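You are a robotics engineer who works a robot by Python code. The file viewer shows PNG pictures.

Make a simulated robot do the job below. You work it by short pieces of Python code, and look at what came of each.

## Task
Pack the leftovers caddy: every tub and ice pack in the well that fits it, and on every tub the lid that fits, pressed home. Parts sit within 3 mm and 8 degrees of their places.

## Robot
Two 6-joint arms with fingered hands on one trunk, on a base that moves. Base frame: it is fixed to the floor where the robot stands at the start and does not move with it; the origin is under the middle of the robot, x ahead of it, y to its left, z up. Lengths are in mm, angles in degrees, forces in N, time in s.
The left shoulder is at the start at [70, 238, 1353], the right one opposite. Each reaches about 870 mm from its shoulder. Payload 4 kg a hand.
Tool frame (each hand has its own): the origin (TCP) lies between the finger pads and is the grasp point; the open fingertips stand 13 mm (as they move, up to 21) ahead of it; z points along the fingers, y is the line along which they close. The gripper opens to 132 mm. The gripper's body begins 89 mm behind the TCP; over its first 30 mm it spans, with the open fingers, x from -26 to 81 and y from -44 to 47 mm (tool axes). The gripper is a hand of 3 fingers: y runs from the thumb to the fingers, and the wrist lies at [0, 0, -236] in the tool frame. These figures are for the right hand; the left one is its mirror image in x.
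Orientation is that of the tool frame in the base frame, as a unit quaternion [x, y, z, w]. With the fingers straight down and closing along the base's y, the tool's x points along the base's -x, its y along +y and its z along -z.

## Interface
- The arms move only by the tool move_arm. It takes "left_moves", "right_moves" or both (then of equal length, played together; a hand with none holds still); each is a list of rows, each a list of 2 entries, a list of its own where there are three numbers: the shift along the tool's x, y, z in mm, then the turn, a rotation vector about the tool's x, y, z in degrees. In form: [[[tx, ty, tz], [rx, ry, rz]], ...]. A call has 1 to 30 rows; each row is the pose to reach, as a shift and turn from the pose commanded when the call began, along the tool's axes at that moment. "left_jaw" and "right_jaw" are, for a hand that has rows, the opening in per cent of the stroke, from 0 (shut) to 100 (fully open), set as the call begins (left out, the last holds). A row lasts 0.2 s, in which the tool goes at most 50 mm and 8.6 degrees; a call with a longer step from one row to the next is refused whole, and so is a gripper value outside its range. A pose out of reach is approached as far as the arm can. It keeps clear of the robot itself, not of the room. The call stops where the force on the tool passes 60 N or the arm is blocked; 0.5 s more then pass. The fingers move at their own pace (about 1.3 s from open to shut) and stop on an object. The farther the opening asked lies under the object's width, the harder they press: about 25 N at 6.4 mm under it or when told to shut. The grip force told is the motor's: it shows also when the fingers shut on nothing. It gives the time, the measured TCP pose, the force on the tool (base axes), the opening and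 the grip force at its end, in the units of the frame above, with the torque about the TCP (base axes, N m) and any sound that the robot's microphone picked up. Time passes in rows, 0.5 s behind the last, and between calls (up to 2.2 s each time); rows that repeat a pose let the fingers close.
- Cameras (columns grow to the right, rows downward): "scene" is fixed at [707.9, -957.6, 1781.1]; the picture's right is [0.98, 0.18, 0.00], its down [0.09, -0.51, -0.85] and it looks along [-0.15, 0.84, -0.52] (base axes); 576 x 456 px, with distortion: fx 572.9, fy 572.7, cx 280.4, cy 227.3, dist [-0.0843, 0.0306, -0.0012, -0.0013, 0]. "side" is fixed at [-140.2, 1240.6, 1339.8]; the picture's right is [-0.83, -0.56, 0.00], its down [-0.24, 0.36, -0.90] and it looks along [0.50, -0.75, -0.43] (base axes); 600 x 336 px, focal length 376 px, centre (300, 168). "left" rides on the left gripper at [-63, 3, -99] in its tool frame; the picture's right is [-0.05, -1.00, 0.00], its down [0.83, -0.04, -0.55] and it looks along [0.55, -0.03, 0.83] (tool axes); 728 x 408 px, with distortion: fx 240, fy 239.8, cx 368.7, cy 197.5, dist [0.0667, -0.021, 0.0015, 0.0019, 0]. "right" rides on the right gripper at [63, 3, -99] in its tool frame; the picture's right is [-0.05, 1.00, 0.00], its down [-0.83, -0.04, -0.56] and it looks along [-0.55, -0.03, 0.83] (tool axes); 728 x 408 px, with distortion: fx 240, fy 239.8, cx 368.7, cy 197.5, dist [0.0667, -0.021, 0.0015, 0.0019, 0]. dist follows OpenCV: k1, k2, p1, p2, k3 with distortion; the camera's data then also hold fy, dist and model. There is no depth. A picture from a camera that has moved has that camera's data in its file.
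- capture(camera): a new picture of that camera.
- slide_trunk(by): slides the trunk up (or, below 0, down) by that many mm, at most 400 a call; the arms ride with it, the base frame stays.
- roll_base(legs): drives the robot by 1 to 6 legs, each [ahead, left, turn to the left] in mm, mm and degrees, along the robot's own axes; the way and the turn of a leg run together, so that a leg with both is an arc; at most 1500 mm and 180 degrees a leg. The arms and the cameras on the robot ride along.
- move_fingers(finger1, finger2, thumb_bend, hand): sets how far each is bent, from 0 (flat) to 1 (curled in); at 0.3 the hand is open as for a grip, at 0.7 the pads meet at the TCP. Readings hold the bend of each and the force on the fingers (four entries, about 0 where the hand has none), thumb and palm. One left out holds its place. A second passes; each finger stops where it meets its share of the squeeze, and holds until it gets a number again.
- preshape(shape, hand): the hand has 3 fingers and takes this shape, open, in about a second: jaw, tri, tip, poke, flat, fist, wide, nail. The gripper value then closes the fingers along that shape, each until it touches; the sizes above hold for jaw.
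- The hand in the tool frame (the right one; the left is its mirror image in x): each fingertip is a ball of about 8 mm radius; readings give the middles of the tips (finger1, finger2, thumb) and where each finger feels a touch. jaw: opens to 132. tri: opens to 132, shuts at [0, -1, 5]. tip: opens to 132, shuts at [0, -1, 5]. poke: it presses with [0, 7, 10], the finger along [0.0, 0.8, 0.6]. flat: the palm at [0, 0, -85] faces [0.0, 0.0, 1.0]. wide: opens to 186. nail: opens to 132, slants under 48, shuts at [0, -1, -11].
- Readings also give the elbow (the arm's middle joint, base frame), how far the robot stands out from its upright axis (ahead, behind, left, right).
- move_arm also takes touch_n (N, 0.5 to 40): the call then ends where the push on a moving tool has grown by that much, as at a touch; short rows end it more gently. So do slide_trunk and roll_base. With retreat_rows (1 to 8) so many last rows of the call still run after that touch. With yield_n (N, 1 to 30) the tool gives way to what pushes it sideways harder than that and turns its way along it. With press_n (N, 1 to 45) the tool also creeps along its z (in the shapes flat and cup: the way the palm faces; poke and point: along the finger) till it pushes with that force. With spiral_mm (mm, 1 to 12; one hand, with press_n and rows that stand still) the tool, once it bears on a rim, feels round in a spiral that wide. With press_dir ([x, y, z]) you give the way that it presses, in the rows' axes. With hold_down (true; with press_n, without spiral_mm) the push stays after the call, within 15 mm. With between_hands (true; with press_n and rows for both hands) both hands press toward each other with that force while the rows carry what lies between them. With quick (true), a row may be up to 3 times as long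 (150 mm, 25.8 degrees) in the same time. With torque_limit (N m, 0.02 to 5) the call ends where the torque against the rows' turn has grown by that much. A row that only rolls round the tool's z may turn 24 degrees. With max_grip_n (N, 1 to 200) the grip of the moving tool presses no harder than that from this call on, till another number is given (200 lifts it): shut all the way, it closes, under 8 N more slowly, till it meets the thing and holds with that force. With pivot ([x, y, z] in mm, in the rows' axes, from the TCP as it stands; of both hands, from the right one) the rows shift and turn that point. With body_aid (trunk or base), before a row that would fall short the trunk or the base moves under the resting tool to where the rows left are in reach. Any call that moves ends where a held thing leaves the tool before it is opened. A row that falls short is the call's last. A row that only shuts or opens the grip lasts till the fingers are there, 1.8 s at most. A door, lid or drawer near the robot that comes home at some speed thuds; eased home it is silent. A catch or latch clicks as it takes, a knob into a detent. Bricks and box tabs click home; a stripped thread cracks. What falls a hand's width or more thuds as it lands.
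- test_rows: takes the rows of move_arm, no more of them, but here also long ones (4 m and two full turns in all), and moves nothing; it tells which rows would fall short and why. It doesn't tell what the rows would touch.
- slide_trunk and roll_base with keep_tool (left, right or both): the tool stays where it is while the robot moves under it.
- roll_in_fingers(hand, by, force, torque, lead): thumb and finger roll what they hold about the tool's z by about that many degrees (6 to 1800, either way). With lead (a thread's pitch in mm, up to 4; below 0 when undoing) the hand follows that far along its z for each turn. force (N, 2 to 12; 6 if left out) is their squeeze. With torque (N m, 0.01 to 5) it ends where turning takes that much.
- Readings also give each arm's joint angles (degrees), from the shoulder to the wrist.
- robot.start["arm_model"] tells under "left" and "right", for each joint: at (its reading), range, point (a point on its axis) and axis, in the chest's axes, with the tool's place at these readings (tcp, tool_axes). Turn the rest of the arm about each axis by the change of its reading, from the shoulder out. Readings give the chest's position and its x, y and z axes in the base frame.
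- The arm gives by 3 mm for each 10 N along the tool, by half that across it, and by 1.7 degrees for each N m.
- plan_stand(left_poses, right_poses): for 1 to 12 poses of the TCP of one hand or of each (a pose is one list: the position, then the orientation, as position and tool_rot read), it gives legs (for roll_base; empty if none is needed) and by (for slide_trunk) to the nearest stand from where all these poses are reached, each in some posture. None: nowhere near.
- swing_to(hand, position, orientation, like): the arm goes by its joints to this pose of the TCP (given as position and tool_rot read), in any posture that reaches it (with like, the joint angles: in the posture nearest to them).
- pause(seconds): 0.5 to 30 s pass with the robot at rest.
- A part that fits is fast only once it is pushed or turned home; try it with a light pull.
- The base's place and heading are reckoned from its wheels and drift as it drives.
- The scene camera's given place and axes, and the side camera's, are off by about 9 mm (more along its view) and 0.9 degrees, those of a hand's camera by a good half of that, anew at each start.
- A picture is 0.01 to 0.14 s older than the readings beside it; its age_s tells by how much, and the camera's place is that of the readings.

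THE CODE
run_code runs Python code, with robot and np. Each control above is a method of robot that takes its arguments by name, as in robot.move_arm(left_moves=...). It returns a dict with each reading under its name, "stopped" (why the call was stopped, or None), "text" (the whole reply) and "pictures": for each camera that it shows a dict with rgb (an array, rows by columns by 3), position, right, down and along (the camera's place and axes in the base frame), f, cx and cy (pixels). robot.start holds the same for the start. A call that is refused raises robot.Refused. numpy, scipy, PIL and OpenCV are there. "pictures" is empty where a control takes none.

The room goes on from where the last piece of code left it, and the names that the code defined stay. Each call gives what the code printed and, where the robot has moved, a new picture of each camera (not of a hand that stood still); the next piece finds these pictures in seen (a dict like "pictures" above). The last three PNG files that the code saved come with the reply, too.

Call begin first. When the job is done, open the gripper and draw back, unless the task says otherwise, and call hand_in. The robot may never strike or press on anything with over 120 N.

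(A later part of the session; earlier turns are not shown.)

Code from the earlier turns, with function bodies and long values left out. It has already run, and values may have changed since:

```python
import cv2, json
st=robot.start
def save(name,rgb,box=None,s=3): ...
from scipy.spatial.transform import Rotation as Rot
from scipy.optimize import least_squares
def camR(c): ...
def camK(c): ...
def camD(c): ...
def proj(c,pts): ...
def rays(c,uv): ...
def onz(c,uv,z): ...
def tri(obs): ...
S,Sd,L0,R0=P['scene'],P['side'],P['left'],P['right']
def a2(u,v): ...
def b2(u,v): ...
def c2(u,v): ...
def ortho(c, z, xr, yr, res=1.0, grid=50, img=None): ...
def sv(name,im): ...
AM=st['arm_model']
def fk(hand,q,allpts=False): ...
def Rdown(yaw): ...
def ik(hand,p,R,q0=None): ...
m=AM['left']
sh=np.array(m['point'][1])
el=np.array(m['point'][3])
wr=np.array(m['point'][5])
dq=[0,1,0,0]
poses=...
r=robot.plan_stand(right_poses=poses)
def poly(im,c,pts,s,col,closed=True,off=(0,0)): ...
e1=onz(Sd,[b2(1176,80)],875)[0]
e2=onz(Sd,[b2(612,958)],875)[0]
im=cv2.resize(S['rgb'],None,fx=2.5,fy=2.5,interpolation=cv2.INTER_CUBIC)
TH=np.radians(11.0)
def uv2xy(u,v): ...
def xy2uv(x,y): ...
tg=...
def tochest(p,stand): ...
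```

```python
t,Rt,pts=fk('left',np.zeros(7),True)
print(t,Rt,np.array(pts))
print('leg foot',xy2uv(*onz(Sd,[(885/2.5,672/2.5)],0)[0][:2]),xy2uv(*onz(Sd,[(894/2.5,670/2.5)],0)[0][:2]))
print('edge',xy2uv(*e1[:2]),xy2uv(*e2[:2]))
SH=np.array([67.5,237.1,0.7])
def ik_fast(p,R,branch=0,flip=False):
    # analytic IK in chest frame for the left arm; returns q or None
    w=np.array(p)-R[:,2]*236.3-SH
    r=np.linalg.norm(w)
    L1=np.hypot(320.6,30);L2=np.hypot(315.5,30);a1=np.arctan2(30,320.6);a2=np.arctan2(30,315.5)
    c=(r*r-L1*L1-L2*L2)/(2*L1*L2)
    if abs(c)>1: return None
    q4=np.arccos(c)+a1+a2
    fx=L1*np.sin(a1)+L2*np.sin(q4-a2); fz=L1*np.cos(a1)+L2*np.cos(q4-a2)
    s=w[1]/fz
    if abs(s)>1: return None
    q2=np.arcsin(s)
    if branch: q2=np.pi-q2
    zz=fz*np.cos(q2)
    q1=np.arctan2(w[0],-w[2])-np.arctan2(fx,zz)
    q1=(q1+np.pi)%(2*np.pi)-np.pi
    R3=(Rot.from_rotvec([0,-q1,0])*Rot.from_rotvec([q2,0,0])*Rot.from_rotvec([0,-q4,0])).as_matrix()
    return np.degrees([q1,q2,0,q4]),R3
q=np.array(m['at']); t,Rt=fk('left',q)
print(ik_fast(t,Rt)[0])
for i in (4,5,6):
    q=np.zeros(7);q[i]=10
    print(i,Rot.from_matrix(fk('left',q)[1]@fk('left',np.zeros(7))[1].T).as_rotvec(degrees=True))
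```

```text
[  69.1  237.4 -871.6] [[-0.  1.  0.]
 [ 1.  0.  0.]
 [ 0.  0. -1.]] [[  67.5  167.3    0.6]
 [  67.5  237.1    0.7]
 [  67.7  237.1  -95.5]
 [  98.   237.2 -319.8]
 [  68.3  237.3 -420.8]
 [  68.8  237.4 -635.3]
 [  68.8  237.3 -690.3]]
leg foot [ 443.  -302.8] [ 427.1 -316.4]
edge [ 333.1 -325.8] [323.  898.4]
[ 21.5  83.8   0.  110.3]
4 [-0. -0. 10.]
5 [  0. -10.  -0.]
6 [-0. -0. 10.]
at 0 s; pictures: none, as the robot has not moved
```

```python
R0t=np.array([[0,1,0],[1,0,0],[0,0,-1.]])
def ikA(p,R,branch=0,flip=False):
    r=ik_fast(p,R,branch)
    if r is None: return None
    q,R3=r
    M=R3.T@R@R0t.T
    q6=np.arccos(np.clip(M[2,2],-1,1))
    # M=Rz(a)Ry(-b)Rz(c): M[:,2]=(-sin b cos a,-sin b sin a,cos b); M[2,:]=(sin b cos c,-sin b sin c,cos b)
    q5=np.arctan2(-M[1,2],-M[0,2]); q7=np.arctan2(-M[2,1],M[2,0])
    w=np.degrees([q5,q6,q7])
    if flip: w=np.array([(w[0]+360)%360-180,-w[1],(w[2]+360)%360-180])
    return np.r_[q,w]
print(ikA(t,Rt,1),m['at'])
LO=np.array([a for a,b in m['range']]);HI=np.array([b for a,b in m['range']])
def margin(q,use7=False):
    if q is None: return -99
    idx=[0,1,3,4,5]+([6] if use7 else [])
    mg=min(np.min(q[idx]-LO[idx]),np.min(HI[idx]-q[idx]))
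    return min(mg,(85-q[1])/1.,(q[3]-25))
for dz in (80,0,-80):
  for flip in (False,True):
    print('trunk',dz,'flip',flip,' cols y-rel-shoulder 500..-250')
    for x in range(650,49,-50):
        s=''
        for y in range(500,-251,-50):
            mg=min(margin(ikA(np.array([x,y,0])+[67.5,237.1,z-1353-dz],Rdown(0),0,flip)) for z in (885,950,1030))
            s+='%3s'%('.' if mg<0 else int(mg))
        print('%4d'%x,s)
```

```text
[ 12.7  96.2   0.  110.3 -79.8  99.6 -69.5] [12.54, 96.31, 0.0, 110.26, -79.74, 99.56, -69.57]
trunk 80 flip False  cols y-rel-shoulder 500..-250
 650   .  .  .  .  .  .  .  .  .  .  .  .  .  .  .  .
 600   .  .  .  .  .  .  .  .  .  .  .  .  .  .  .  .
 550   .  .  .  .  .  .  .  .  .  .  .  .  .  .  .  .
 500   .  .  .  .  .  .  .  .  .  .  .  .  .  .  .  .
 450   .  .  .  .  9  8  5  0  .  .  .  .  .  .  .  .
 400   .  .  . 16 15 11  7  2  .  .  .  .  .  .  .  .
 350   .  . 16 23 23 19 12  5  .  .  .  .  .  .  .  .
 300   . 10  5  .  .  6 19 13  2  .  .  .  .  .  .  .
 250   .  .  .  .  .  .  .  6  7  .  .  .  .  .  .  .
 200   .  .  .  .  .  .  .  .  5  .  .  .  .  .  .  .
 150   .  .  .  .  .  .  .  .  .  .  .  .  .  .  .  .
 100   .  .  .  .  .  .  .  .  .  .  .  .  .  .  .  .
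  50   .  .  .  .  .  .  .  .  .  .  .  .  .  .  .  .
trunk 80 flip True  cols y-rel-shoulder 500..-250
 650   .  .  .  .  .  .  .  .  .  .  .  .  .  .  .  .
 600   .  .  .  .  .  .  .  .  .  .  .  .  .  .  .  .
 550   .  .  .  .  .  .  .  .  .  .  2  .  .  .  .  .
 500   .  .  .  .  .  . 10  7  5  3  3  3  5  3  .  .
 450   .  .  .  . 10 10  7  3  0  .  .  .  0  .  .  .
 400   .  .  . 16 15 11  7  2  .  .  .  .  .  .  .  .
 350   .  . 16 23 23 19 12  5  .  .  .  .  .  .  .  .
 300   . 10  5  .  .  6 19 14  2  .  .  .  .  .  .  .
 250   .  .  .  .  .  .  .  6 12  .  .  .  .  .  .  .
 200   .  .  .  .  .  .  .  .  5  2  .  .  .  .  .  .
 150   .  .  .  .  .  .  .  .  .  .  .  .  .  .  .  .
 100   .  .  .  .  .  .  .  .  .  .  .  .  .  .  .  .
  50   .  .  .  .  .  .  .  .  .  .  .  .  .  .  .  .
trunk 0 flip False  cols y-rel-shoulder 500..-250
 650   .  .  .  .  .  .  .  .  .  .  .  .  .  .  .  .
 600   .  .  .  .  .  .  .  .  .  .  .  .  .  .  .  .
 550   .  .  .  .  .  .  .  .  .  .  .  .  .  .  .  .
 500   .  .  .  .  4  3  .  .  .  .  .  .  .  .  .  .
 450   .  .  .  7  4  0  .  .  .  .  .  .  .  .  .  .
 400   .  . 11  9  6  2  .  .  .  .  .  .  .  .  .  .
 350   . 16 15 12 13 15  7  .  .  .  .  .  .  .  .  .
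 300   7  .  .  .  .  .  . 14  .  .  .  .  .  .  .  .
 250   .  .  .  .  .  .  .  .  5  .  .  .  .  .  .  .
 200   .  .  .  .  .  .  .  .  .  .  .  .  .  .  .  .
 150   .  .  .  .  .  .  .  .  .  .  .  .  .  .  .  .
 100   .  .  .  .  .  .  .  .  .  .  .  .  .  .  .  .
  50   .  .  .  .  .  .  .  .  .  .  .  .  .  .  .  .
trunk 0 flip True  cols y-rel-shoulder 500..-250
 650   .  .  .  .  .  .  .  .  .  .  .  .  .  .  .  .
 600   .  .  .  .  .  .  .  .  .  .  .  .  .  .  .  .
 550   .  .  .  .  .  .  5  3  0  .  .  .  0  3  0  .
 500   .  .  .  .  7  3  .  .  .  .  .  .  .  .  .  .
 450   .  .  .  7  4  0  .  .  .  .  .  .  .  .  .  .
 400   .  . 11  9  6  2  .  .  .  .  .  .  .  .  .  .
 350   . 16 15 12 13 15  7  .  .  .  .  .  .  .  .  .
 300   7  .  .  .  .  .  . 14  .  .  .  .  .  .  .  .
 250   .  .  .  .  .  .  .  .  5  .  .  .  .  .  .  .
 200   .  .  .  .  .  .  .  .  .  .  .  .  .  .  .  .
 150   .  .  .  .  .  .  .  .  .  .  .  .  .  .  .  .
 100   .  .  .  .  .  .  .  .  .  .  .  .  .  .  .  .
  50   .  .  .  .  .  .  .  .  .  .  .  .  .  .  .  .
trunk -80 flip False  cols y-rel-shoulder 500..-250
 650   .  .  .  .  .  .  .  .  .  .  .  .  .  .  .  .
 600   .  .  .  .  .  .  .  .  .  .  .  .  .  .  .  .
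 550   .  .  .  .  .  .  .  .  .  .  .  .  .  .  .  .
 500   .  .  .  2  .  .  .  .  .  .  .  .  .  .  .  .
 450   .  .  3  .  .  .  .  .  .  .  .  .  .  .  .  .
 400   .  4  1  .  .  .  .  .  .  .  .  .  .  .  .  .
 350   5  7 10  4  4  9  .  .  .  .  .  .  .  .  .  .
 300   5  .  .  .  .  .  .  5  .  .  .  .  .  .  .  .
 250   .  .  .  .  .  .  .  .  .  .  .  .  .  .  .  .
 200   .  .  .  .  .  .  .  .  .  .  .  .  .  .  .  .
 150   .  .  .  .  .  .  .  .  .  .  .  .  .  .  .  .
 100   .  .  .  .  .  .  .  .  .  .  .  .  .  .  .  .
  50   .  .  .  .  .  .  .  .  .  .  .  .  .  .  .  .
trunk -80 flip True  cols y-rel-shoulder 500..-250
 650   .  .  .  .  .  .  .  .  .  .  .  .  .  .  .  .
 600   .  .  .  .  .  .  .  .  2  0  0  0  2  .  .  .
 550   .  .  .  .  .  1  .  .  .  .  .  .  .  .  .  .
 500   .  .  .  4  .  .  .  .  .  .  .  .  .  .  .  .
 450   .  .  3  .  .  .  .  .  .  .  .  .  .  .  .  .
 400   .  4  1  .  .  .  .  .  .  .  .  .  .  .  .  .
 350   5  7 10  4  4  9  .  .  .  .  .  .  .  .  .  .
 300   5  .  .  .  .  .  .  5  .  .  .  .  .  .  .  .
 250   .  .  .  .  .  .  .  .  .  .  .  .  .  .  .  .
 200   .  .  .  .  .  .  .  .  .  .  .  .  .  .  .  .
 150   .  .  .  .  .  .  .  .  .  .  .  .  .  .  .  .
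 100   .  .  .  .  .  .  .  .  .  .  .  .  .  .  .  .
  50   .  .  .  .  .  .  .  .  .  .  .  .  .  .  .  .
at 0 s; pictures: none, as the robot has not moved
```

```python
def margin(q,use7=False):
    if q is None: return -99
    idx=[0,1,3,4,5]+([6] if use7 else [])
    mg=min(np.min(q[idx]-LO[idx]),np.min(HI[idx]-q[idx]))
    return min(mg,abs(90-q[1])-3,(q[3]-20),abs(q[5])-5)
for dz in (140,70,0,-80,-160):
  for br,flip in ((1,False),):
    print('trunk',dz,'br',br,'flip',flip)
    print('    ',''.join('%4d'%y for y in range(500,-1,-25)))
    for x in range(600,24,-25):
        s=''
        for y in range(500,-1,-25):
            mg=min(margin(ikA(np.array([x,y,0])+[67.5,237.1,z-1353-dz],Rdown(0),br,flip)) for z in (885,940,1000))
            s+='%4s'%('.' if mg<0 else int(mg))
        print('%4d'%x,s)
```

```text
.
 325    .   .   .   .   .   .   .   .   .   .   .   .   .   .   .   .   .   .   .   .   .
 300    .   .   .   .   .   .   .   .   .   .   .   .   .   .   .   .   .   .   .   .   .
 275    .   .   .   .   .   .   .   .   .   .   .   .   .   .   .   .   .   .   .   .   .
 250    .   .   .   .   .   .   .   .   .   .   .   .   .   .   .   .   .   .   .   .   .
 225    .   .   .   .   .   .   .   .   .   .   .   .   .   .   .   .   .   .   .   .   .
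 200    .   .   .   .   .   .   .   .   .   .   .   .   .   .   .   .   .   .   .   .   .
 175    .   .   .   .   .   .   .   .   .   .   .   .   .   .   .   .   .   .   .   .   .
 150    .   .   .   .   .   .   .   .   .   .   .   .   .   .   .   .   .   .   .   .   .
 125    .   .   .   .   .   .   .   .   .   .   .   .   .   .   .   .   .   .   .   .   .
 100    .   .   .   .   .   .   .   .   .   .   .   .   .   .   .   .   .   .   .   .   .
  75    .   .   .   .   .   .   .   .   .   .   .   .   .   .   .   .   .   .   .   .   .
  50    .   .   .   .   .   .   .   .   .   .   .   .   .   .   .   .   .   .   .   .   .
  25    .   .   .   .   .   .   .   .   .   .   .   .   .   .   .   .   .   .   .   .   .
trunk 0 br 1 flip False
      500 475 450 425 400 375 350 325 300 275 250 225 200 175 150 125 100  75  50  25   0
 600    .   .   .   .   .   .   .   .   .   .   .   .   .   .   .   .   .   .   .   .   .
 575    .   .   .   .   .   .   .   .   .   .   .   .   .   .   .   .   .   .   .   .   .
 550    .   .   .   .   .   .   .   .   .   .   .   .   .   .   .   .   .   .   .   .   .
 525    .   .   .   .   .   .   .   .   .   .   .   .   .   .   .   .   .   .   .   .   .
 500    .   .   .   .   .   .   .   .   .   .   .   .   .   .   .   .   .   .   .   .   .
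 475    .   .   .   .   .   .   .   .   .   .   .   .   .   .   .   .   .   .   .   .   .
 450    .   .   .   .   .   .   .   .   .   .   .   .   .   .   .   .   .   .   .   .   .
 425    .   .   .   .   .   .   .   .   .   .   .   .   .   .   .   .   .   .   .   .   .
 400    .   .   .   .   .   .   .   .   .   .   .   .   .   .   .   .   .   .   .   .   .
 375    .   .   .   .   .   .   .   .   .   .   .   .   .   .   .   .   .   .   .   .   .
 350    .   .   .   .   .   .   .   .   .   .   .   .   .   .   .   .   .   .   .   .   .
 325    .   .   .   .   .   .   .   .   .   0   0   0   0   .   .   .   .   .   .   .   .
 300    .   .   .   .   .   .   .   .   .   .   .   .   .   1   0   .   .   .   .   .   .
 275    .   .   .   .   .   .   .   .   .   .   .   .   .   .   1   .   .   .   .   .   .
 250    .   .   .   .   .   .   .   .   .   .   .   .   .   .   .   .   .   .   .   .   .
 225    .   .   .   .   .   .   .   .   .   .   .   .   .   .   .   .   .   .   .   .   .
 200    .   .   .   .   .   .   .   .   .   .   .   .   .   .   .   .   .   .   .   .   .
 175    .   .   .   .   .   .   .   .   .   .   .   .   .   .   .   .   .   .   .   .   .
 150    .   .   .   .   .   .   .   .   .   .   .   .   .   .   .   .   .   .   .   .   .
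 125    .   .   .   .   .   .   .   .   .   .   .   .   .   .   .   .   .   .   .   .   .
 100    .   .   .   .   .   .   .   .   .   .   .   .   .   .   .   .   .   .   .   .   .
  75    .   .   .   .   .   .   .   .   .   .   .   .   .   .   .   .   .   .   .   .   .
  50    .   .   .   .   .   .   .   .   .   .   .   .   .   .   .   .   .   .   .   .   .
  25    .   .   .   .   .   .   .   .   .   .   .   .   .   .   .   .   .   .   .   .   .
trunk -80 br 1 flip False
      500 475 450 425 400 375 350 325 300 275 250 225 200 175 150 125 100  75  50  25   0
 600    .   .   .   .   .   .   .   .   .   .   .   .   .   .   .   .   .   .   .   .   .
 575    .   .   .   .   .   .   .   .   .   .   .   .   .   .   .   .   .   .   .   .   .
 550    .   .   .   .   .   .   .   .   .   .   .   .   .   .   .   .   .   .   .   .   .
 525    .   .   .   .   .   .   .   .   .   .   .   .   .   .   .   .   .   .   .   .   .
 500    .   .   .   .   .   .   .   .   .   .   .   .   .   .   .   .   .   .   .   .   .
 475    .   .   .   .   .   .   .   .   .   .   .   .   .   .   .   .   .   .   .   .   .
 450    .   .   .   .   .   .   .   .   .   .   1   0   .   .   .   .   .   .   .   .   .
 425    .   .   .   .   .   .   .   0   2   4   5   4   1   .   .   .   .   .   .   .   .
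 400    .   .   .   .   .   0   3   5   7   8   8   8   5   1   .   .   .   .   .   .   .
 375    .   .   .   .   2   5   8  10  11  12  12  12  10   6   1   .   .   .   .   .   .
 350    .   .   .   4   8  10   8   7   8  11  15  16  15  11   6   0   .   .   .   .   .
 325    .   .   6   .   .   .   .   .   .   .   .   .   8  18  12   5   .   .   .   .   .
 300    .   .   .   .   .   .   .   .   .   .   .   .   .   .  11  11   3   .   .   .   .
 275    .   .   .   .   .   .   .   .   .   .   .   .   .   .   .   .   8   .   .   .   .
 250    .   .   .   .   .   .   .   .   .   .   .   .   .   .   .   .   .   1   .   .   .
 225    .   .   .   .   .   .   .   .   .   .   .   .   .   .   .   .   .   .   .   .   .
 200    .   .   .   .   .   .   .   .   .   .   .   .   .   .   .   .   .   .   .   .   .
 175    .   .   .   .   .   .   .   .   .   .   .   .   .   .   .   .   .   .   .   .   .
 150    .   .   .   .   .   .   .   .   .   .   .   .   .   .   .   .   .   .   .   .   .
 125    .   .   .   .   .   .   .   .   .   .   .   .   .   .   .   .   .   .   .   .   .
 100    .   .   .   .   .   .   .   .   .   .   .   .   .   .   .   .   .   .   .   .   .
  75    .   .   .   .   .   .   .   .   .   .   .   .   .   .   .   .   .   .   .   .   .
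  50    .   .   .   .   .   .   .   .   .   .   .   .   .   .   .   .   .   .   .   .   .
  25    .   .   .   .   .   .   .   .   .   .   .   .   .   .   .   .   .   .   .   .   .
trunk -160 br 1 flip False
      500 475 450 425 400 375 350 325 300 275 250 225 200 175 150 125 100  75  50  25   0
 600    .   .   .   .   .   .   .   .   .   .   .   .   .   .   .   .   .   .   .   .   .
 575    .   .   .   .   .   .   .   .   .   .   .   .   .   .   .   .   .   .   .   .   .
 550    .   .   .   .   .   .   .   .   .   .   .   .   .   .   .   .   .   .   .   .   .
 525    .   .   .   .   .   .   .   .   .   .   .   .   .   .   .   .   .   .   .   .   .
 500    .   .   .   .   .   .   .   .   1   0   .   .   .   .   .   .   .   .   .   .   .
 475    .   .   .   .   .   .   1   4   5   4   2   0   .   .   .   .   .   .   .   .   .
 450    .   .   .   .   .   3   7  10  10   8   6   3   0   .   .   .   .   .   .   .   .
 425    .   .   .   0   6  10  13  15  14  13  10   8   4   1   .   .   .   .   .   .   .
 400    .   .   2   8  13  17  20  21  20  19  16  13  10   5   1   .   .   .   .   .   .
 375    .   3  10  16  21  21  21  21  22  24  24  20  16  11   6   0   .   .   .   .   .
 350    2  12  18  15  12   9   6   5   6  10  14  19  25  19  12   6   .   .   .   .   .
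 325   13  13   6   .   .   .   .   .   .   .   .   .   5  18  21  13   4   .   .   .   .
 300    7   .   .   .   .   .   .   .   .   .   .   .   .   .   8  14  11   0   .   .   .
 275    .   .   .   .   .   .   .   .   .   .   .   .   .   .   .   .   7   6   .   .   .
 250    .   .   .   .   .   .   .   .   .   .   .   .   .   .   .   .   .   1   0   .   .
 225    .   .   .   .   .   .   .   .   .   .   .   .   .   .   .   .   .   .   .   .   .
 200    .   .   .   .   .   .   .   .   .   .   .   .   .   .   .   .   .   .   .   .   .
 175    .   .   .   .   .   .   .   .   .   .   .   .   .   .   .   .   .   .   .   .   .
 150    .   .   .   .   .   .   .   .   .   .   .   .   .   .   .   .   .   .   .   .   .
 125    .   .   .   .   .   .   .   .   .   .   .   .   .   .   .   .   .   .   .   .   .
 100    .   .   .   .   .   .   .   .   .   .   .   .   .   .   .   .   .   .   .   .   .
  75    .   .   .   .   .   .   .   .   .   .   .   .   .   .   .   .   .   .   .   .   .
  50    .   .   .   .   .   .   .   .   .   .   .   .   .   .   .   .   .   .   .   .   .
  25    .   .   .   .   .   .   .   .   .   .   .   .   .   .   .   .   .   .   .   .   .
at 0 s; pictures: none, as the robot has not moved
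```

```python
def show(dz,zs,br=0,flip=True):
    print('trunk',dz,'zs',zs)
    print('    ',''.join('%4d'%y for y in range(400,-201,-50)))
    for x in range(600,174,-25):
        s=''
        for y in range(400,-201,-50):
            mg=min(margin(ikA(np.array([x,y,0])+[67.5,237.1,z-1353-dz],Rdown(0),br,flip)) for z in zs)
            s+='%4s'%('.' if mg<0 else int(mg))
        if s.replace('.','').strip(): print('%4d'%x,s)
show(135,(885,1000)); show(135,(1080,)); show(60,(885,980)); show(0,(885,980)); show(-50,(900,980))
```

```text
trunk 135 zs (885, 1000)
      400 350 300 250 200 150 100  50   0 -50-100-150-200
 500    .   .   .   .   .   .  11  16  17  16  11   .   .
 475    .   .   .   .   6  18  16  15  14  15   9   4   .
 450    .   .   .   7  19  16  14  12  12  12   8   2   .
 425    .   .   .  22  18  15  12  11  10  11   7   0   .
 400    .   .  18  22  18  15  12   9   9   9   5   .   .
 375    .   8  26  23  19  15  11   9   8   9   3   .   .
 350    .  21  28  25  20  15  11   8   7   8   1   .   .
 325    6  29  31  28  23  17  12   8   6   8   .   .   .
 300   18  27  28  32  26  19  13   8   6   8   .   .   .
 275   22  20  21  26  31  23  15   9   7   8   .   .   .
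 250   14  10  11  17  27  27  17  10   7   6   .   .   .
 225    1   .   .   .  18  23  20  12   9   4   .   .   .
 200    .   .   .   .   .  20  16  14  10   2   .   .   .
 175    .   .   .   .   .  16  13  11  10   0   .   .   .
trunk 135 zs (1080,)
      400 350 300 250 200 150 100  50   0 -50-100-150-200
 600    .   .   .   .   .   .   7  13  15  13   7   .   .
 575    .   .   .   .   6  19  18  16  16  16  12   8   4
 550    .   .   .  11  19  15  13  11  11  11  11   6   2
 525    .   .  11  18  14  11   9   7   7   7   9   5   0
 500    .   4  19  15  11   8   6   4   4   4   6   3   .
 475    .  22  16  12   9   6   3   2   1   2   3   1   .
 450   13  19  15  11   7   4   1   .   .   .   1   .   .
 425   22  18  14  11   7   3   0   .   .   .   0   .   .
 400   21  18  16  12   8   3   .   .   .   .   .   .   .
 375   22  21  18  15  10   4   .   .   .   .   .   .   .
 350   25  25  23  19  13   6   .   .   .   .   .   .   .
 325   20  18  19  24  18   9   0   .   .   .   .   .   .
 300    9   0   .  10  23  14   3   .   .   .   .   .   .
 275    .   .   .   .   3  21   7   .   .   .   .   .   .
 250    .   .   .   .   .  12  12   .   .   .   .   .   .
 225    .   .   .   .   .   .   9   0   .   .   .   .   .
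 200    .   .   .   .   .   .   5   2   .   .   .   .   .
trunk 60 zs (885, 980)
      400 350 300 250 200 150 100  50   0 -50-100-150-200
 550    .   .   .   .   .   .   8  14  15  14   8   .   .
 525    .   .   .   .   5  15  13  11  11  11  11   5   0
 500    .   .   .   8  15  12  10   8   8   8   9   4   .
 475    .   .   5  16  12   9   7   5   5   5   7   2   .
 450    .   .  18  14  11   8   5   3   3   3   5   0   .
 425    .  16  18  14  10   7   4   2   1   2   4   .   .
 400    0  21  18  15  11   7   3   0   .   0   3   .   .
 375   17  23  20  17  12   7   2   .   .   .   1   .   .
 350   27  26  24  20  15   9   3   .   .   .   .   .   .
 325   24  23  24  26  19  11   4   .   .   .   .   .   .
 300   16  13  14  19  26  15   6   .   .   .   .   .   .
 275    2   .   .   .  18  21   9   .   .   .   .   .   .
 250    .   .   .   .   .  20  13   1   .   1   .   .   .
 225    .   .   .   .   .   6  12   3   .   .   .   .   .
 200    .   .   .   .   .   .   8   6   .   .   .   .   .
 175    .   .   .   .   .   .   5   2   1   .   .   .   .
trunk 0 zs (885, 980)
      400 350 300 250 200 150 100  50   0 -50-100-150-200
 575    .   .   .   .   .   .  11  11  10  11  11   .   .
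 550    .   .   .   .  10  10   7   6   5   6   7   6   1
 525    .   .   .  13   9   6   4   2   2   2   4   4   .
 500    .   .  12   9   6   3   0   .   .   .   0   2   .
 475    .   4  11   7   4   1   .   .   .   .   .   0   .
 450    .  14  10   6   3   .   .   .   .   .   .   .   .
 425   11  13  10   7   3   .   .   .   .   .   .   .   .
 400   17  14  12   8   3   .   .   .   .   .   .   .   .
 375   18  17  15  11   6   0   .   .   .   .   .   .   .
 350   22  21  22  17  10   2   .   .   .   .   .   .   .
 325   13   9   9  16  18   6   .   .   .   .   .   .   .
 300    .   .   .   .  11  14   .   .   .   .   .   .   .
 275    .   .   .   .   .  16   4   .   .   .   .   .   .
 250    .   .   .   .   .   .   9   .   .   .   .   .   .
 225    .   .   .   .   .   .   5   .   .   .   .   .   .
trunk -50 zs (900, 980)
      400 350 300 250 200 150 100  50   0 -50-100-150-200
 600    .   .   .   .   .   .   8   9   9   9   8   .   .
 575    .   .   .   .   8   8   5   4   3   4   5   6   2
 550    .   .   .  11   6   3   0   .   .   .   0   3   0
 525    .   .  11   6   2   .   .   .   .   .   .   .   .
 500    .   6   7   3   .   .   .   .   .   .   .   .   .
 475    .   9   5   1   .   .   .   .   .   .   .   .   .
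 450   12   7   4   0   .   .   .   .   .   .   .   .   .
 425   10   7   4   0   .   .   .   .   .   .   .   .   .
 400   11   9   6   2   .   .   .   .   .   .   .   .   .
 375   13  13  11   7   1   .   .   .   .   .   .   .   .
 350   17  14  15  15   7   .   .   .   .   .   .   .   .
 325    .   .   .   .  17   3   .   .   .   .   .   .   .
 300    .   .   .   .   .  14   .   .   .   .   .   .   .
 275    .   .   .   .   .   .   2   .   .   .   .   .   .
 250    .   .   .   .   .   .   5   .   .   .   .   .   .
at 0 s; pictures: none, as the robot has not moved
```

```python
last=dict(st)
LOG=[]
def upd(r):
    global last
    for k,v in r.items():
        if k!='pictures': last[k]=v
    LOG.append({k:v for k,v in r.items() if k!='pictures'})
    if r.get('stopped'): print('STOPPED:',r['stopped'])
    for ln in r['text'].split('\n'):
        if 'sound' in ln.lower() or 'heard' in ln.lower(): print('  >>',ln)
    return r
def pose(h='left',r=None):
    r=last if r is None else r
    return np.array(r[h+'_position'],float),Rot.from_quat(r[h+'_tool_rot']).as_matrix()
def quat(R): return [float(x) for x in Rot.from_matrix(R).as_quat()]
def chest():
    return np.array(last['chest position'],float),np.array(last['chest axes'],float).T
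def qof(p,R,br=0,flip=True):
    c,C=chest(); return ikA(C.T@(np.array(p)-c),C.T@R,br,flip)
def stat(h='left'):
    p,R=pose(h)
    print(h,'p',p,'yaw',round(np.degrees(np.arctan2(-R[1,0],-R[0,0])),1),'tilt',np.degrees(R[:2,2]),'F',last[h+'_wrist_force'],'w',last[h+'_grip_width'],'gf',last[h+'_finger_force'],'q',last[h+'_joint angles'],'base',last['robot x, y, heading'],'chestz',last['chest position'][2])
r=upd(robot.slide_trunk(by=135)); print(r['text'])
r=upd(robot.roll_base(legs=[[-200,0,-9.2]])); stat()
c,C=chest()
p=c+C@np.array([67.5+450,237+180,0]); p[2]=1090
R=Rdown(-9)
q=qof(p,R); print(p,q)
try:
    r=upd(robot.swing_to(hand='left',position=p.tolist(),orientation=quat(R),like=q.tolist())); stat()
except robot.Refused as e: print('refused',e)
```

```text
time_s: 2.2
left_position: [394.3, 477.3, 1348.1]
left_tool_rot: [0.001, 1.0, 0.0, -0.002]
left_wrist_force: [0.4, 0.5, -0.3]
left_ft_torque: [0.03, -0.02, -0.02]
left_grip_width: 132.0
left_finger_force: 0.0
left_shape: jaw
left_bend: [0.3, 0.3, 0.3]
left_finger forces: [0.0, 0.0, 0.0, 0.0, 0.0, 0.0]
left_fingertips: [[-11.0, 74.4, 5.5], [11.4, 73.9, 4.7], [-0.5, -75.1, 3.8]]
left_joint angles: [12.1, 97.2, 0.0, 110.2, -79.0, 98.9, -69.7]
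left_elbow: [90.3, 557.8, 1533.0]
right_position: [412.7, -361.3, 1295.7]
right_tool_rot: [0.0, 1.0, 0.0, -0.002]
right_wrist_force: [-0.3, -0.3, -0.5]
right_ft_torque: [-0.02, 0.02, -0.01]
right_grip_width: 132.0
right_finger_force: 0.0
right_shape: jaw
right_bend: [0.3, 0.3, 0.3]
right_finger forces: [0.0, 0.1, 0.0, 0.0, 0.0, 0.1]
right_fingertips: [[11.5, 73.7, 5.0], [-11.7, 74.1, 5.0], [-0.1, -74.5, 4.0]]
right_joint angles: [-15.3, 137.1, 0.0, 121.3, -54.5, 53.7, 115.9]
right_elbow: [160.1, -453.1, 1704.4]
trunk travel left (down, up): [-933.0, 7.0]
robot x, y, heading: [-1.5, 0.3, 0.2]
stands out: [483.0, 235.0, 623.0, 533.0]
chest position: [2.4, 0.9, 1485.4]
chest axes: [[1.0, 0.0, -0.0021], [0.0, 1.0, -0.0005], [0.0021, 0.0005, 1.0]]
left p [ 262.8  423.8 1350.7] yaw -8.7 tilt [0. 0.] F [0.3, -0.8, 0.5] w 132.0 gf 0.0 q [12.2, 97.2, 0.0, 110.2, -79.0, 98.9, -69.7] base [-197.5, 18.0, -8.9] chestz 1486.7
[ 376.8  347.7 1090. ] [  24.7   28.3    0.    84.7   27.2 -110.    87.1]
left p [ 376.4  348.2 1089.7] yaw -8.9 tilt [-0.1  0.2] F [0.1, 0.0, 0.4] w 132.0 gf 0.1 q [23.7, 28.9, 0.0, 86.6, 28.0, -110.7, 88.0] base [-197.5, 18.0, -8.9] chestz 1486.3
at 11 s; pictures: scene, right, left, side
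```

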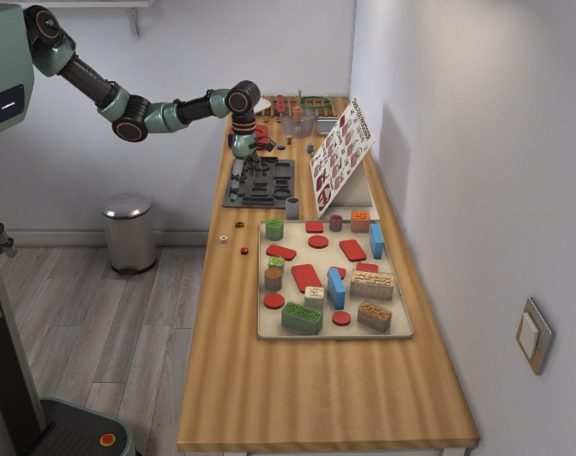

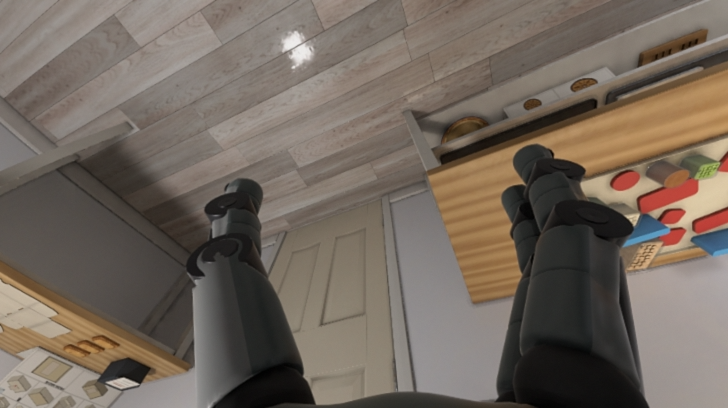

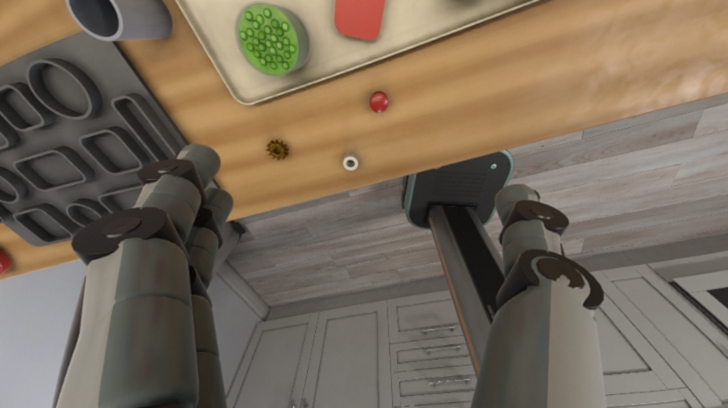

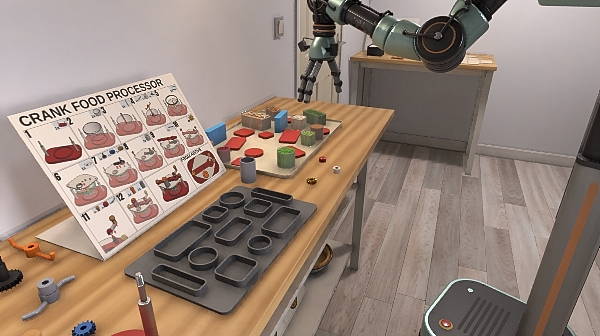

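```python
HEAD=-9.0
def shoulder_uv():
    x,y,h=last['robot x, y, heading']
    s=np.array([x,y])+Rot.from_euler('z',h,degrees=True).apply([67.5,237.1,0])[:2]
    return xy2uv(*s)
def drive_to(u,v,head=None,**kw):
    head=HEAD if head is None else head
    x,y,h=last['robot x, y, heading']
    b=uv2xy(u,v)-Rot.from_euler('z',head,degrees=True).apply([67.5,237.1,0])[:2]
    d=Rot.from_euler('z',-h,degrees=True).apply([b[0]-x,b[1]-y,0])
    dh=head-h if abs(head-h)>1.0 else 0.0
    return upd(robot.roll_base(legs=[[float(d[0]),float(d[1]),float(dh)]],**kw))
def mkrows(p0,R0,p1,R1,step=30,astep=8,hold=0,ease=True):
    dp=R0.T@(np.array(p1,float)-p0); rv=Rot.from_matrix(R0.T@R1).as_rotvec(degrees=True)
    k=1.25 if ease else 1.0
    n=int(max(1,np.ceil(k*np.linalg.norm(dp)/step),np.ceil(k*np.linalg.norm(rv)/astep)))
    s=np.arange(1,n+1)/n
    if ease and n>3: s=s-0.25*np.sin(2*np.pi*s)/(2*np.pi)*0.95
    rows=[[(dp*t).tolist(),(rv*t).tolist()] for t in s]
    return rows+[rows[-1]]*hold
def path_margin(p0,R0,p1,R1):
    rv=Rot.from_matrix(R0.T@R1).as_rotvec()
    qs=[qof(p0+(np.array(p1)-p0)*t,R0@Rot.from_rotvec(rv*t).as_matrix()) for t in np.linspace(0,1,12)]
    mg=min(margin(q,True) for q in qs[1:])
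    if mg>-99 and qs[0] is not None and np.abs(np.diff(np.array(qs),axis=0)).max()>90: mg=-98
    return mg,qs[-1]
def move(p,R=None,step=30,astep=8,jaw=None,hold=0,check=True,h='left',**kw):
    p0,R0=pose(h)
    R=R0 if R is None else R
    p=p0 if p is None else np.array(p,float)
    if check and h=='left':
        mg,q=path_margin(p0,R0,p,R)
        if mg<-1: raise Exception('margin %s q %s'%(mg,q))
    rows=mkrows(p0,R0,p,R,step,astep,hold)
    if len(rows)>30:
        rv=Rot.from_matrix(R0.T@R).as_rotvec()
        r=move((p0+p)/2,R0@Rot.from_rotvec(rv/2).as_matrix(),step,astep,jaw,0,False,h,**kw)
        if r['stopped']: return r
        return move(p,R,step,astep,None,hold,False,h,**kw)
    a={h+'_moves':rows}
    if jaw is not None: a[h+'_jaw']=float(jaw)
    return upd(robot.move_arm(**a,**kw))
def cap(cam='left'):
    r=robot.capture(camera=cam)
    upd(r)
    c=dict(r['pictures'][cam])
    if cam in('left','right'):
        c['tp'],c['tR']=pose(cam); c['base']=list(last['robot x, y, heading']); c['q']=list(last[cam+'_joint angles'])
        c['tips']=np.array(last[cam+'_fingertips']); c['w']=last[cam+'_grip_width']
    return c
r=drive_to(130,700); stat(); print(shoulder_uv())
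r=robot.capture(camera='left'); print(r['text']); print(r.keys())
```

```text
left p [ 457.6  807.7 1088.2] yaw -8.9 tilt [-0.2  0. ] F [-0.7, 0.0, 0.0] w 132.0 gf 0.2 q [23.7, 29.0, 0.0, 86.4, 28.3, -110.4, 88.0] base [-118.0, 473.3, -8.7] chestz 1486.2
[118.  687.6]
taken
dict_keys(['stopped', 'text', 'taken', 'pictures'])
at 15 s; pictures: scene, right, left, side
```

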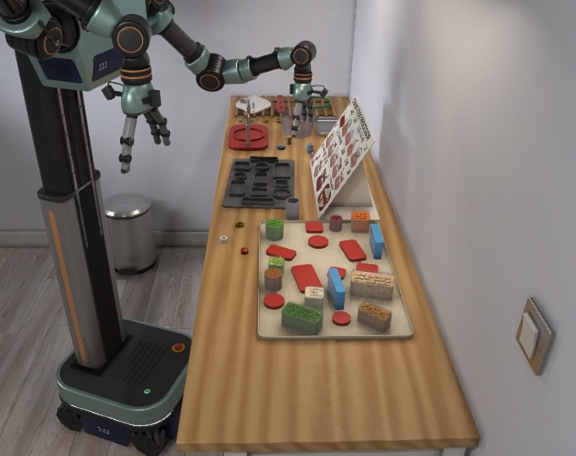

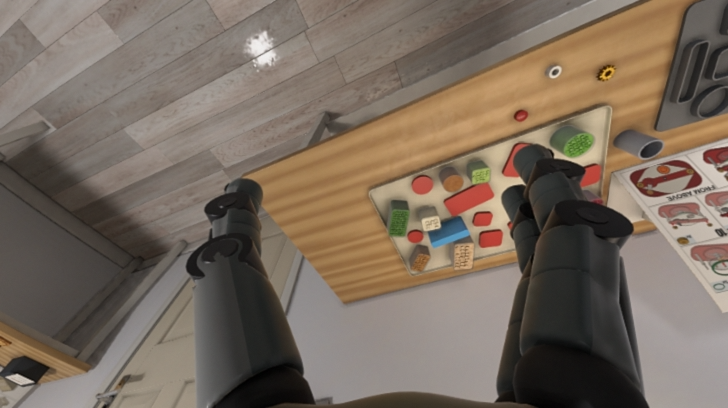

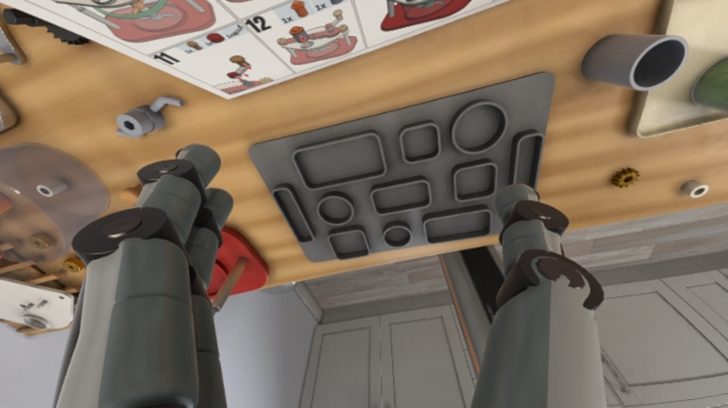

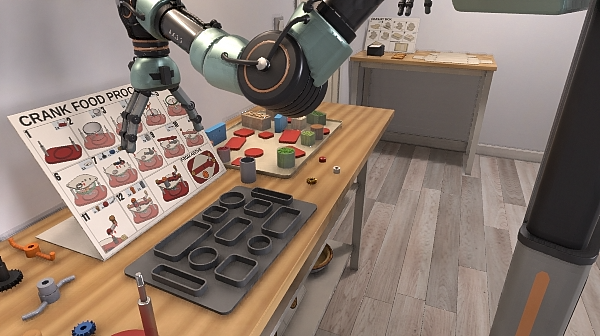

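```python
def Rt(yaw,ty=0,tx=0):
    # yaw in base frame, then tilt about the tool's y and x
    return Rdown(yaw)@Rot.from_euler('yx',[ty,tx],degrees=True).as_matrix()
def P3(u,v,z): return np.r_[uv2xy(u,v),z]
CAL=[cap()]
views=[((560,720,1030),11,0,0),((520,800,1000),11,0,0),((520,640,1000),11,0,0),((500,720,1020),11,-25,0),((540,720,990),55,0,0),((500,760,1000),-40,0,0),((500,680,1000),-79,0,0),((480,780,990),-79,0,0),((470,760,1000),-125,0,0),((450,780,1000),-169,0,0),((460,680,990),-169,0,0),((470,720,1020),-169,-15,0),((450,760,990),-215,0,0)]
for (u,v,z),yaw,ty,tx in views:
    q=qof(P3(u,v,z),Rt(yaw,ty,tx)); print((u,v,z),yaw,ty,q,round(margin(q,True),1))
```

```text
(560, 720, 1030) 11 0 [  11.9   31.1    0.    90.7   31.1 -102.4  110.2] 12.6
(520, 800, 1000) 11 0 [ -2.7  45.9   0.   92.9  45.8 -89.1 111.9] 25.9
(520, 640, 1000) 11 0 [   8.8   16.4    0.    95.8   16.7 -104.2  111.5] 10.8
(500, 720, 1020) 11 -25 [-20.2  39.7   0.  118.8  21.1 -72.9 129.8] 25.2
(540, 720, 990) 55 0 [  7.2  29.4   0.   90.1  29.4 -97.2 153.9] 17.8
(500, 760, 1000) -40 0 [ -3.9  41.    0.   99.3  40.8 -93.   64.9] 22.0
(500, 680, 1000) -79 0 [   2.6   24.5    0.   100.8   25.  -102.2   24.4] 12.8
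(480, 780, 990) -79 0 [-10.2  46.    0.  101.1  45.  -87.4  27.8] 27.6
(470, 760, 1000) -125 0 [-10.5  44.4   0.  105.4  43.4 -90.5 -15.5] 24.5
(450, 780, 1000) -169 0 [-17.8  52.3   0.  108.3  49.2 -83.7 -55.7] 31.3
(460, 680, 990) -169 0 [  -4.8   24.9    0.   107.4   25.2 -100.8  -62.8] 14.2
(470, 720, 1020) -169 -15 [   5.8   31.7    0.    95.3   38.3 -113.9  -65.5] 1.1
(450, 760, 990) -215 0 [ -14.8   45.1    0.   107.8   43.2  -87.9 -103.7] 27.1
at 15 s; pictures: none, as the robot has not moved
```

```python
views[11]=((470,740,1010),-169,-10,0)
for (u,v,z),yaw,ty,tx in views:
    r=move(P3(u,v,z),Rt(yaw,ty,tx),step=30,astep=8,hold=2)
    if r['stopped']: break
    c=cap(); CAL.append(c)
    print(c['tp']-P3(u,v,z),Rot.from_matrix(c['tR']@Rt(yaw,ty,tx).T).as_rotvec(degrees=True),last['chest position'],c['age_s'])
def sheet(ims,cols=2):
    ims=list(ims)
    while len(ims)%cols: ims.append(np.zeros_like(ims[0]))
    return np.vstack([np.hstack(ims[i:i+cols]) for i in range(0,len(ims),cols)])
sv('a.png',sheet([c['rgb'] for c in CAL[1:7]])); sv('b.png',sheet([c['rgb'] for c in CAL[7:]]))
for c in CAL: print(c['tR'].T@(c['position']-c['tp']), np.round(Rot.from_matrix(c['tR'].T@camR(c).T).as_rotvec(degrees=True),2).tolist())
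```

```text
[-0.1 -1.1 -0.1] [ 0.  -0.1 -0.1] [-113.9, 472.3, 1485.7] 0.092
[ 0.9  1.1 -0.5] [-0.1 -0.  -0.2] [-114.1, 472.4, 1485.7] 0.102
[1.3 0.  1.4] [-0.1 -0.1  0.4] [-114.2, 472.0, 1485.7] 0.092
[-0.4 -3.2 -0.1] [ 0.2 -0.  -0.1] [-114.9, 473.6, 1486.1] 0.103
[-2.8  1.8  0.9] [0.2 0.4 0.3] [-114.7, 473.7, 1486.1] 0.092
[ 1.   2.1 -1.3] [ 0.  -0.3 -0.4] [-114.6, 474.1, 1486.1] 0.109
[ 0.9 -0.7  1.4] [-0.2  0.1  0.1] [-114.4, 473.3, 1486.1] 0.1
[ 0.8 -3.4 -0.4] [-0.2 -0.   0.2] [-114.6, 473.7, 1486.1] 0.092
[-0.1  2.8  1. ] [ 0.   0.  -0.1] [-114.7, 474.0, 1486.1] 0.115
[ 0.1 -0.9 -1.1] [0. 0. 0.] [-115.2, 473.4, 1485.4] 0.106
[-3.4 -0.2  0.5] [0.  0.  0.1] [-115.2, 473.3, 1485.4] 0.098
[ 2.8  2.9 -2.3] [ 0.3 -0.2 -0.1] [-115.1, 472.9, 1485.4] 0.092
[-0.6 -2.2  0.4] [ 0.1 -0.  -0. ] [-115.2, 473.3, 1485.4] 0.116
[-65.2   2.9 -99.8] [-25.77, 27.26, -90.04]
[-65.3   2.9 -99.2] [-25.82, 27.48, -90.02]
[-63.6   1.6 -97.5] [-25.96, 27.33, -90.01]
[-63.6   2.8 -98.3] [-26.17, 27.29, -89.97]
[-63.2   2.7 -98.8] [-25.86, 27.32, -90.08]
[-64.3   1.3 -98.9] [-25.8, 27.27, -89.92]
[-64.6   3.4 -99.3] [-25.89, 27.25, -90.04]
[-65.    3.7 -99.5] [-26.11, 27.35, -89.95]
[ -62.2    5.4 -100.1] [-25.92, 27.35, -89.96]
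[-62.    6.4 -99. ] [-25.84, 27.19, -90.09]
[-60.    4.8 -98.1] [-25.87, 27.46, -89.91]
[-60.5   3.5 -97.3] [-25.74, 27.47, -89.87]
[ -62.1    4.1 -100.1] [-25.95, 27.32, -90.13]
[ -59.9    2.4 -100.6] [-26.0, 27.23, -90.04]
at 39 s; pictures: scene, left, side, a.png, b.png
```

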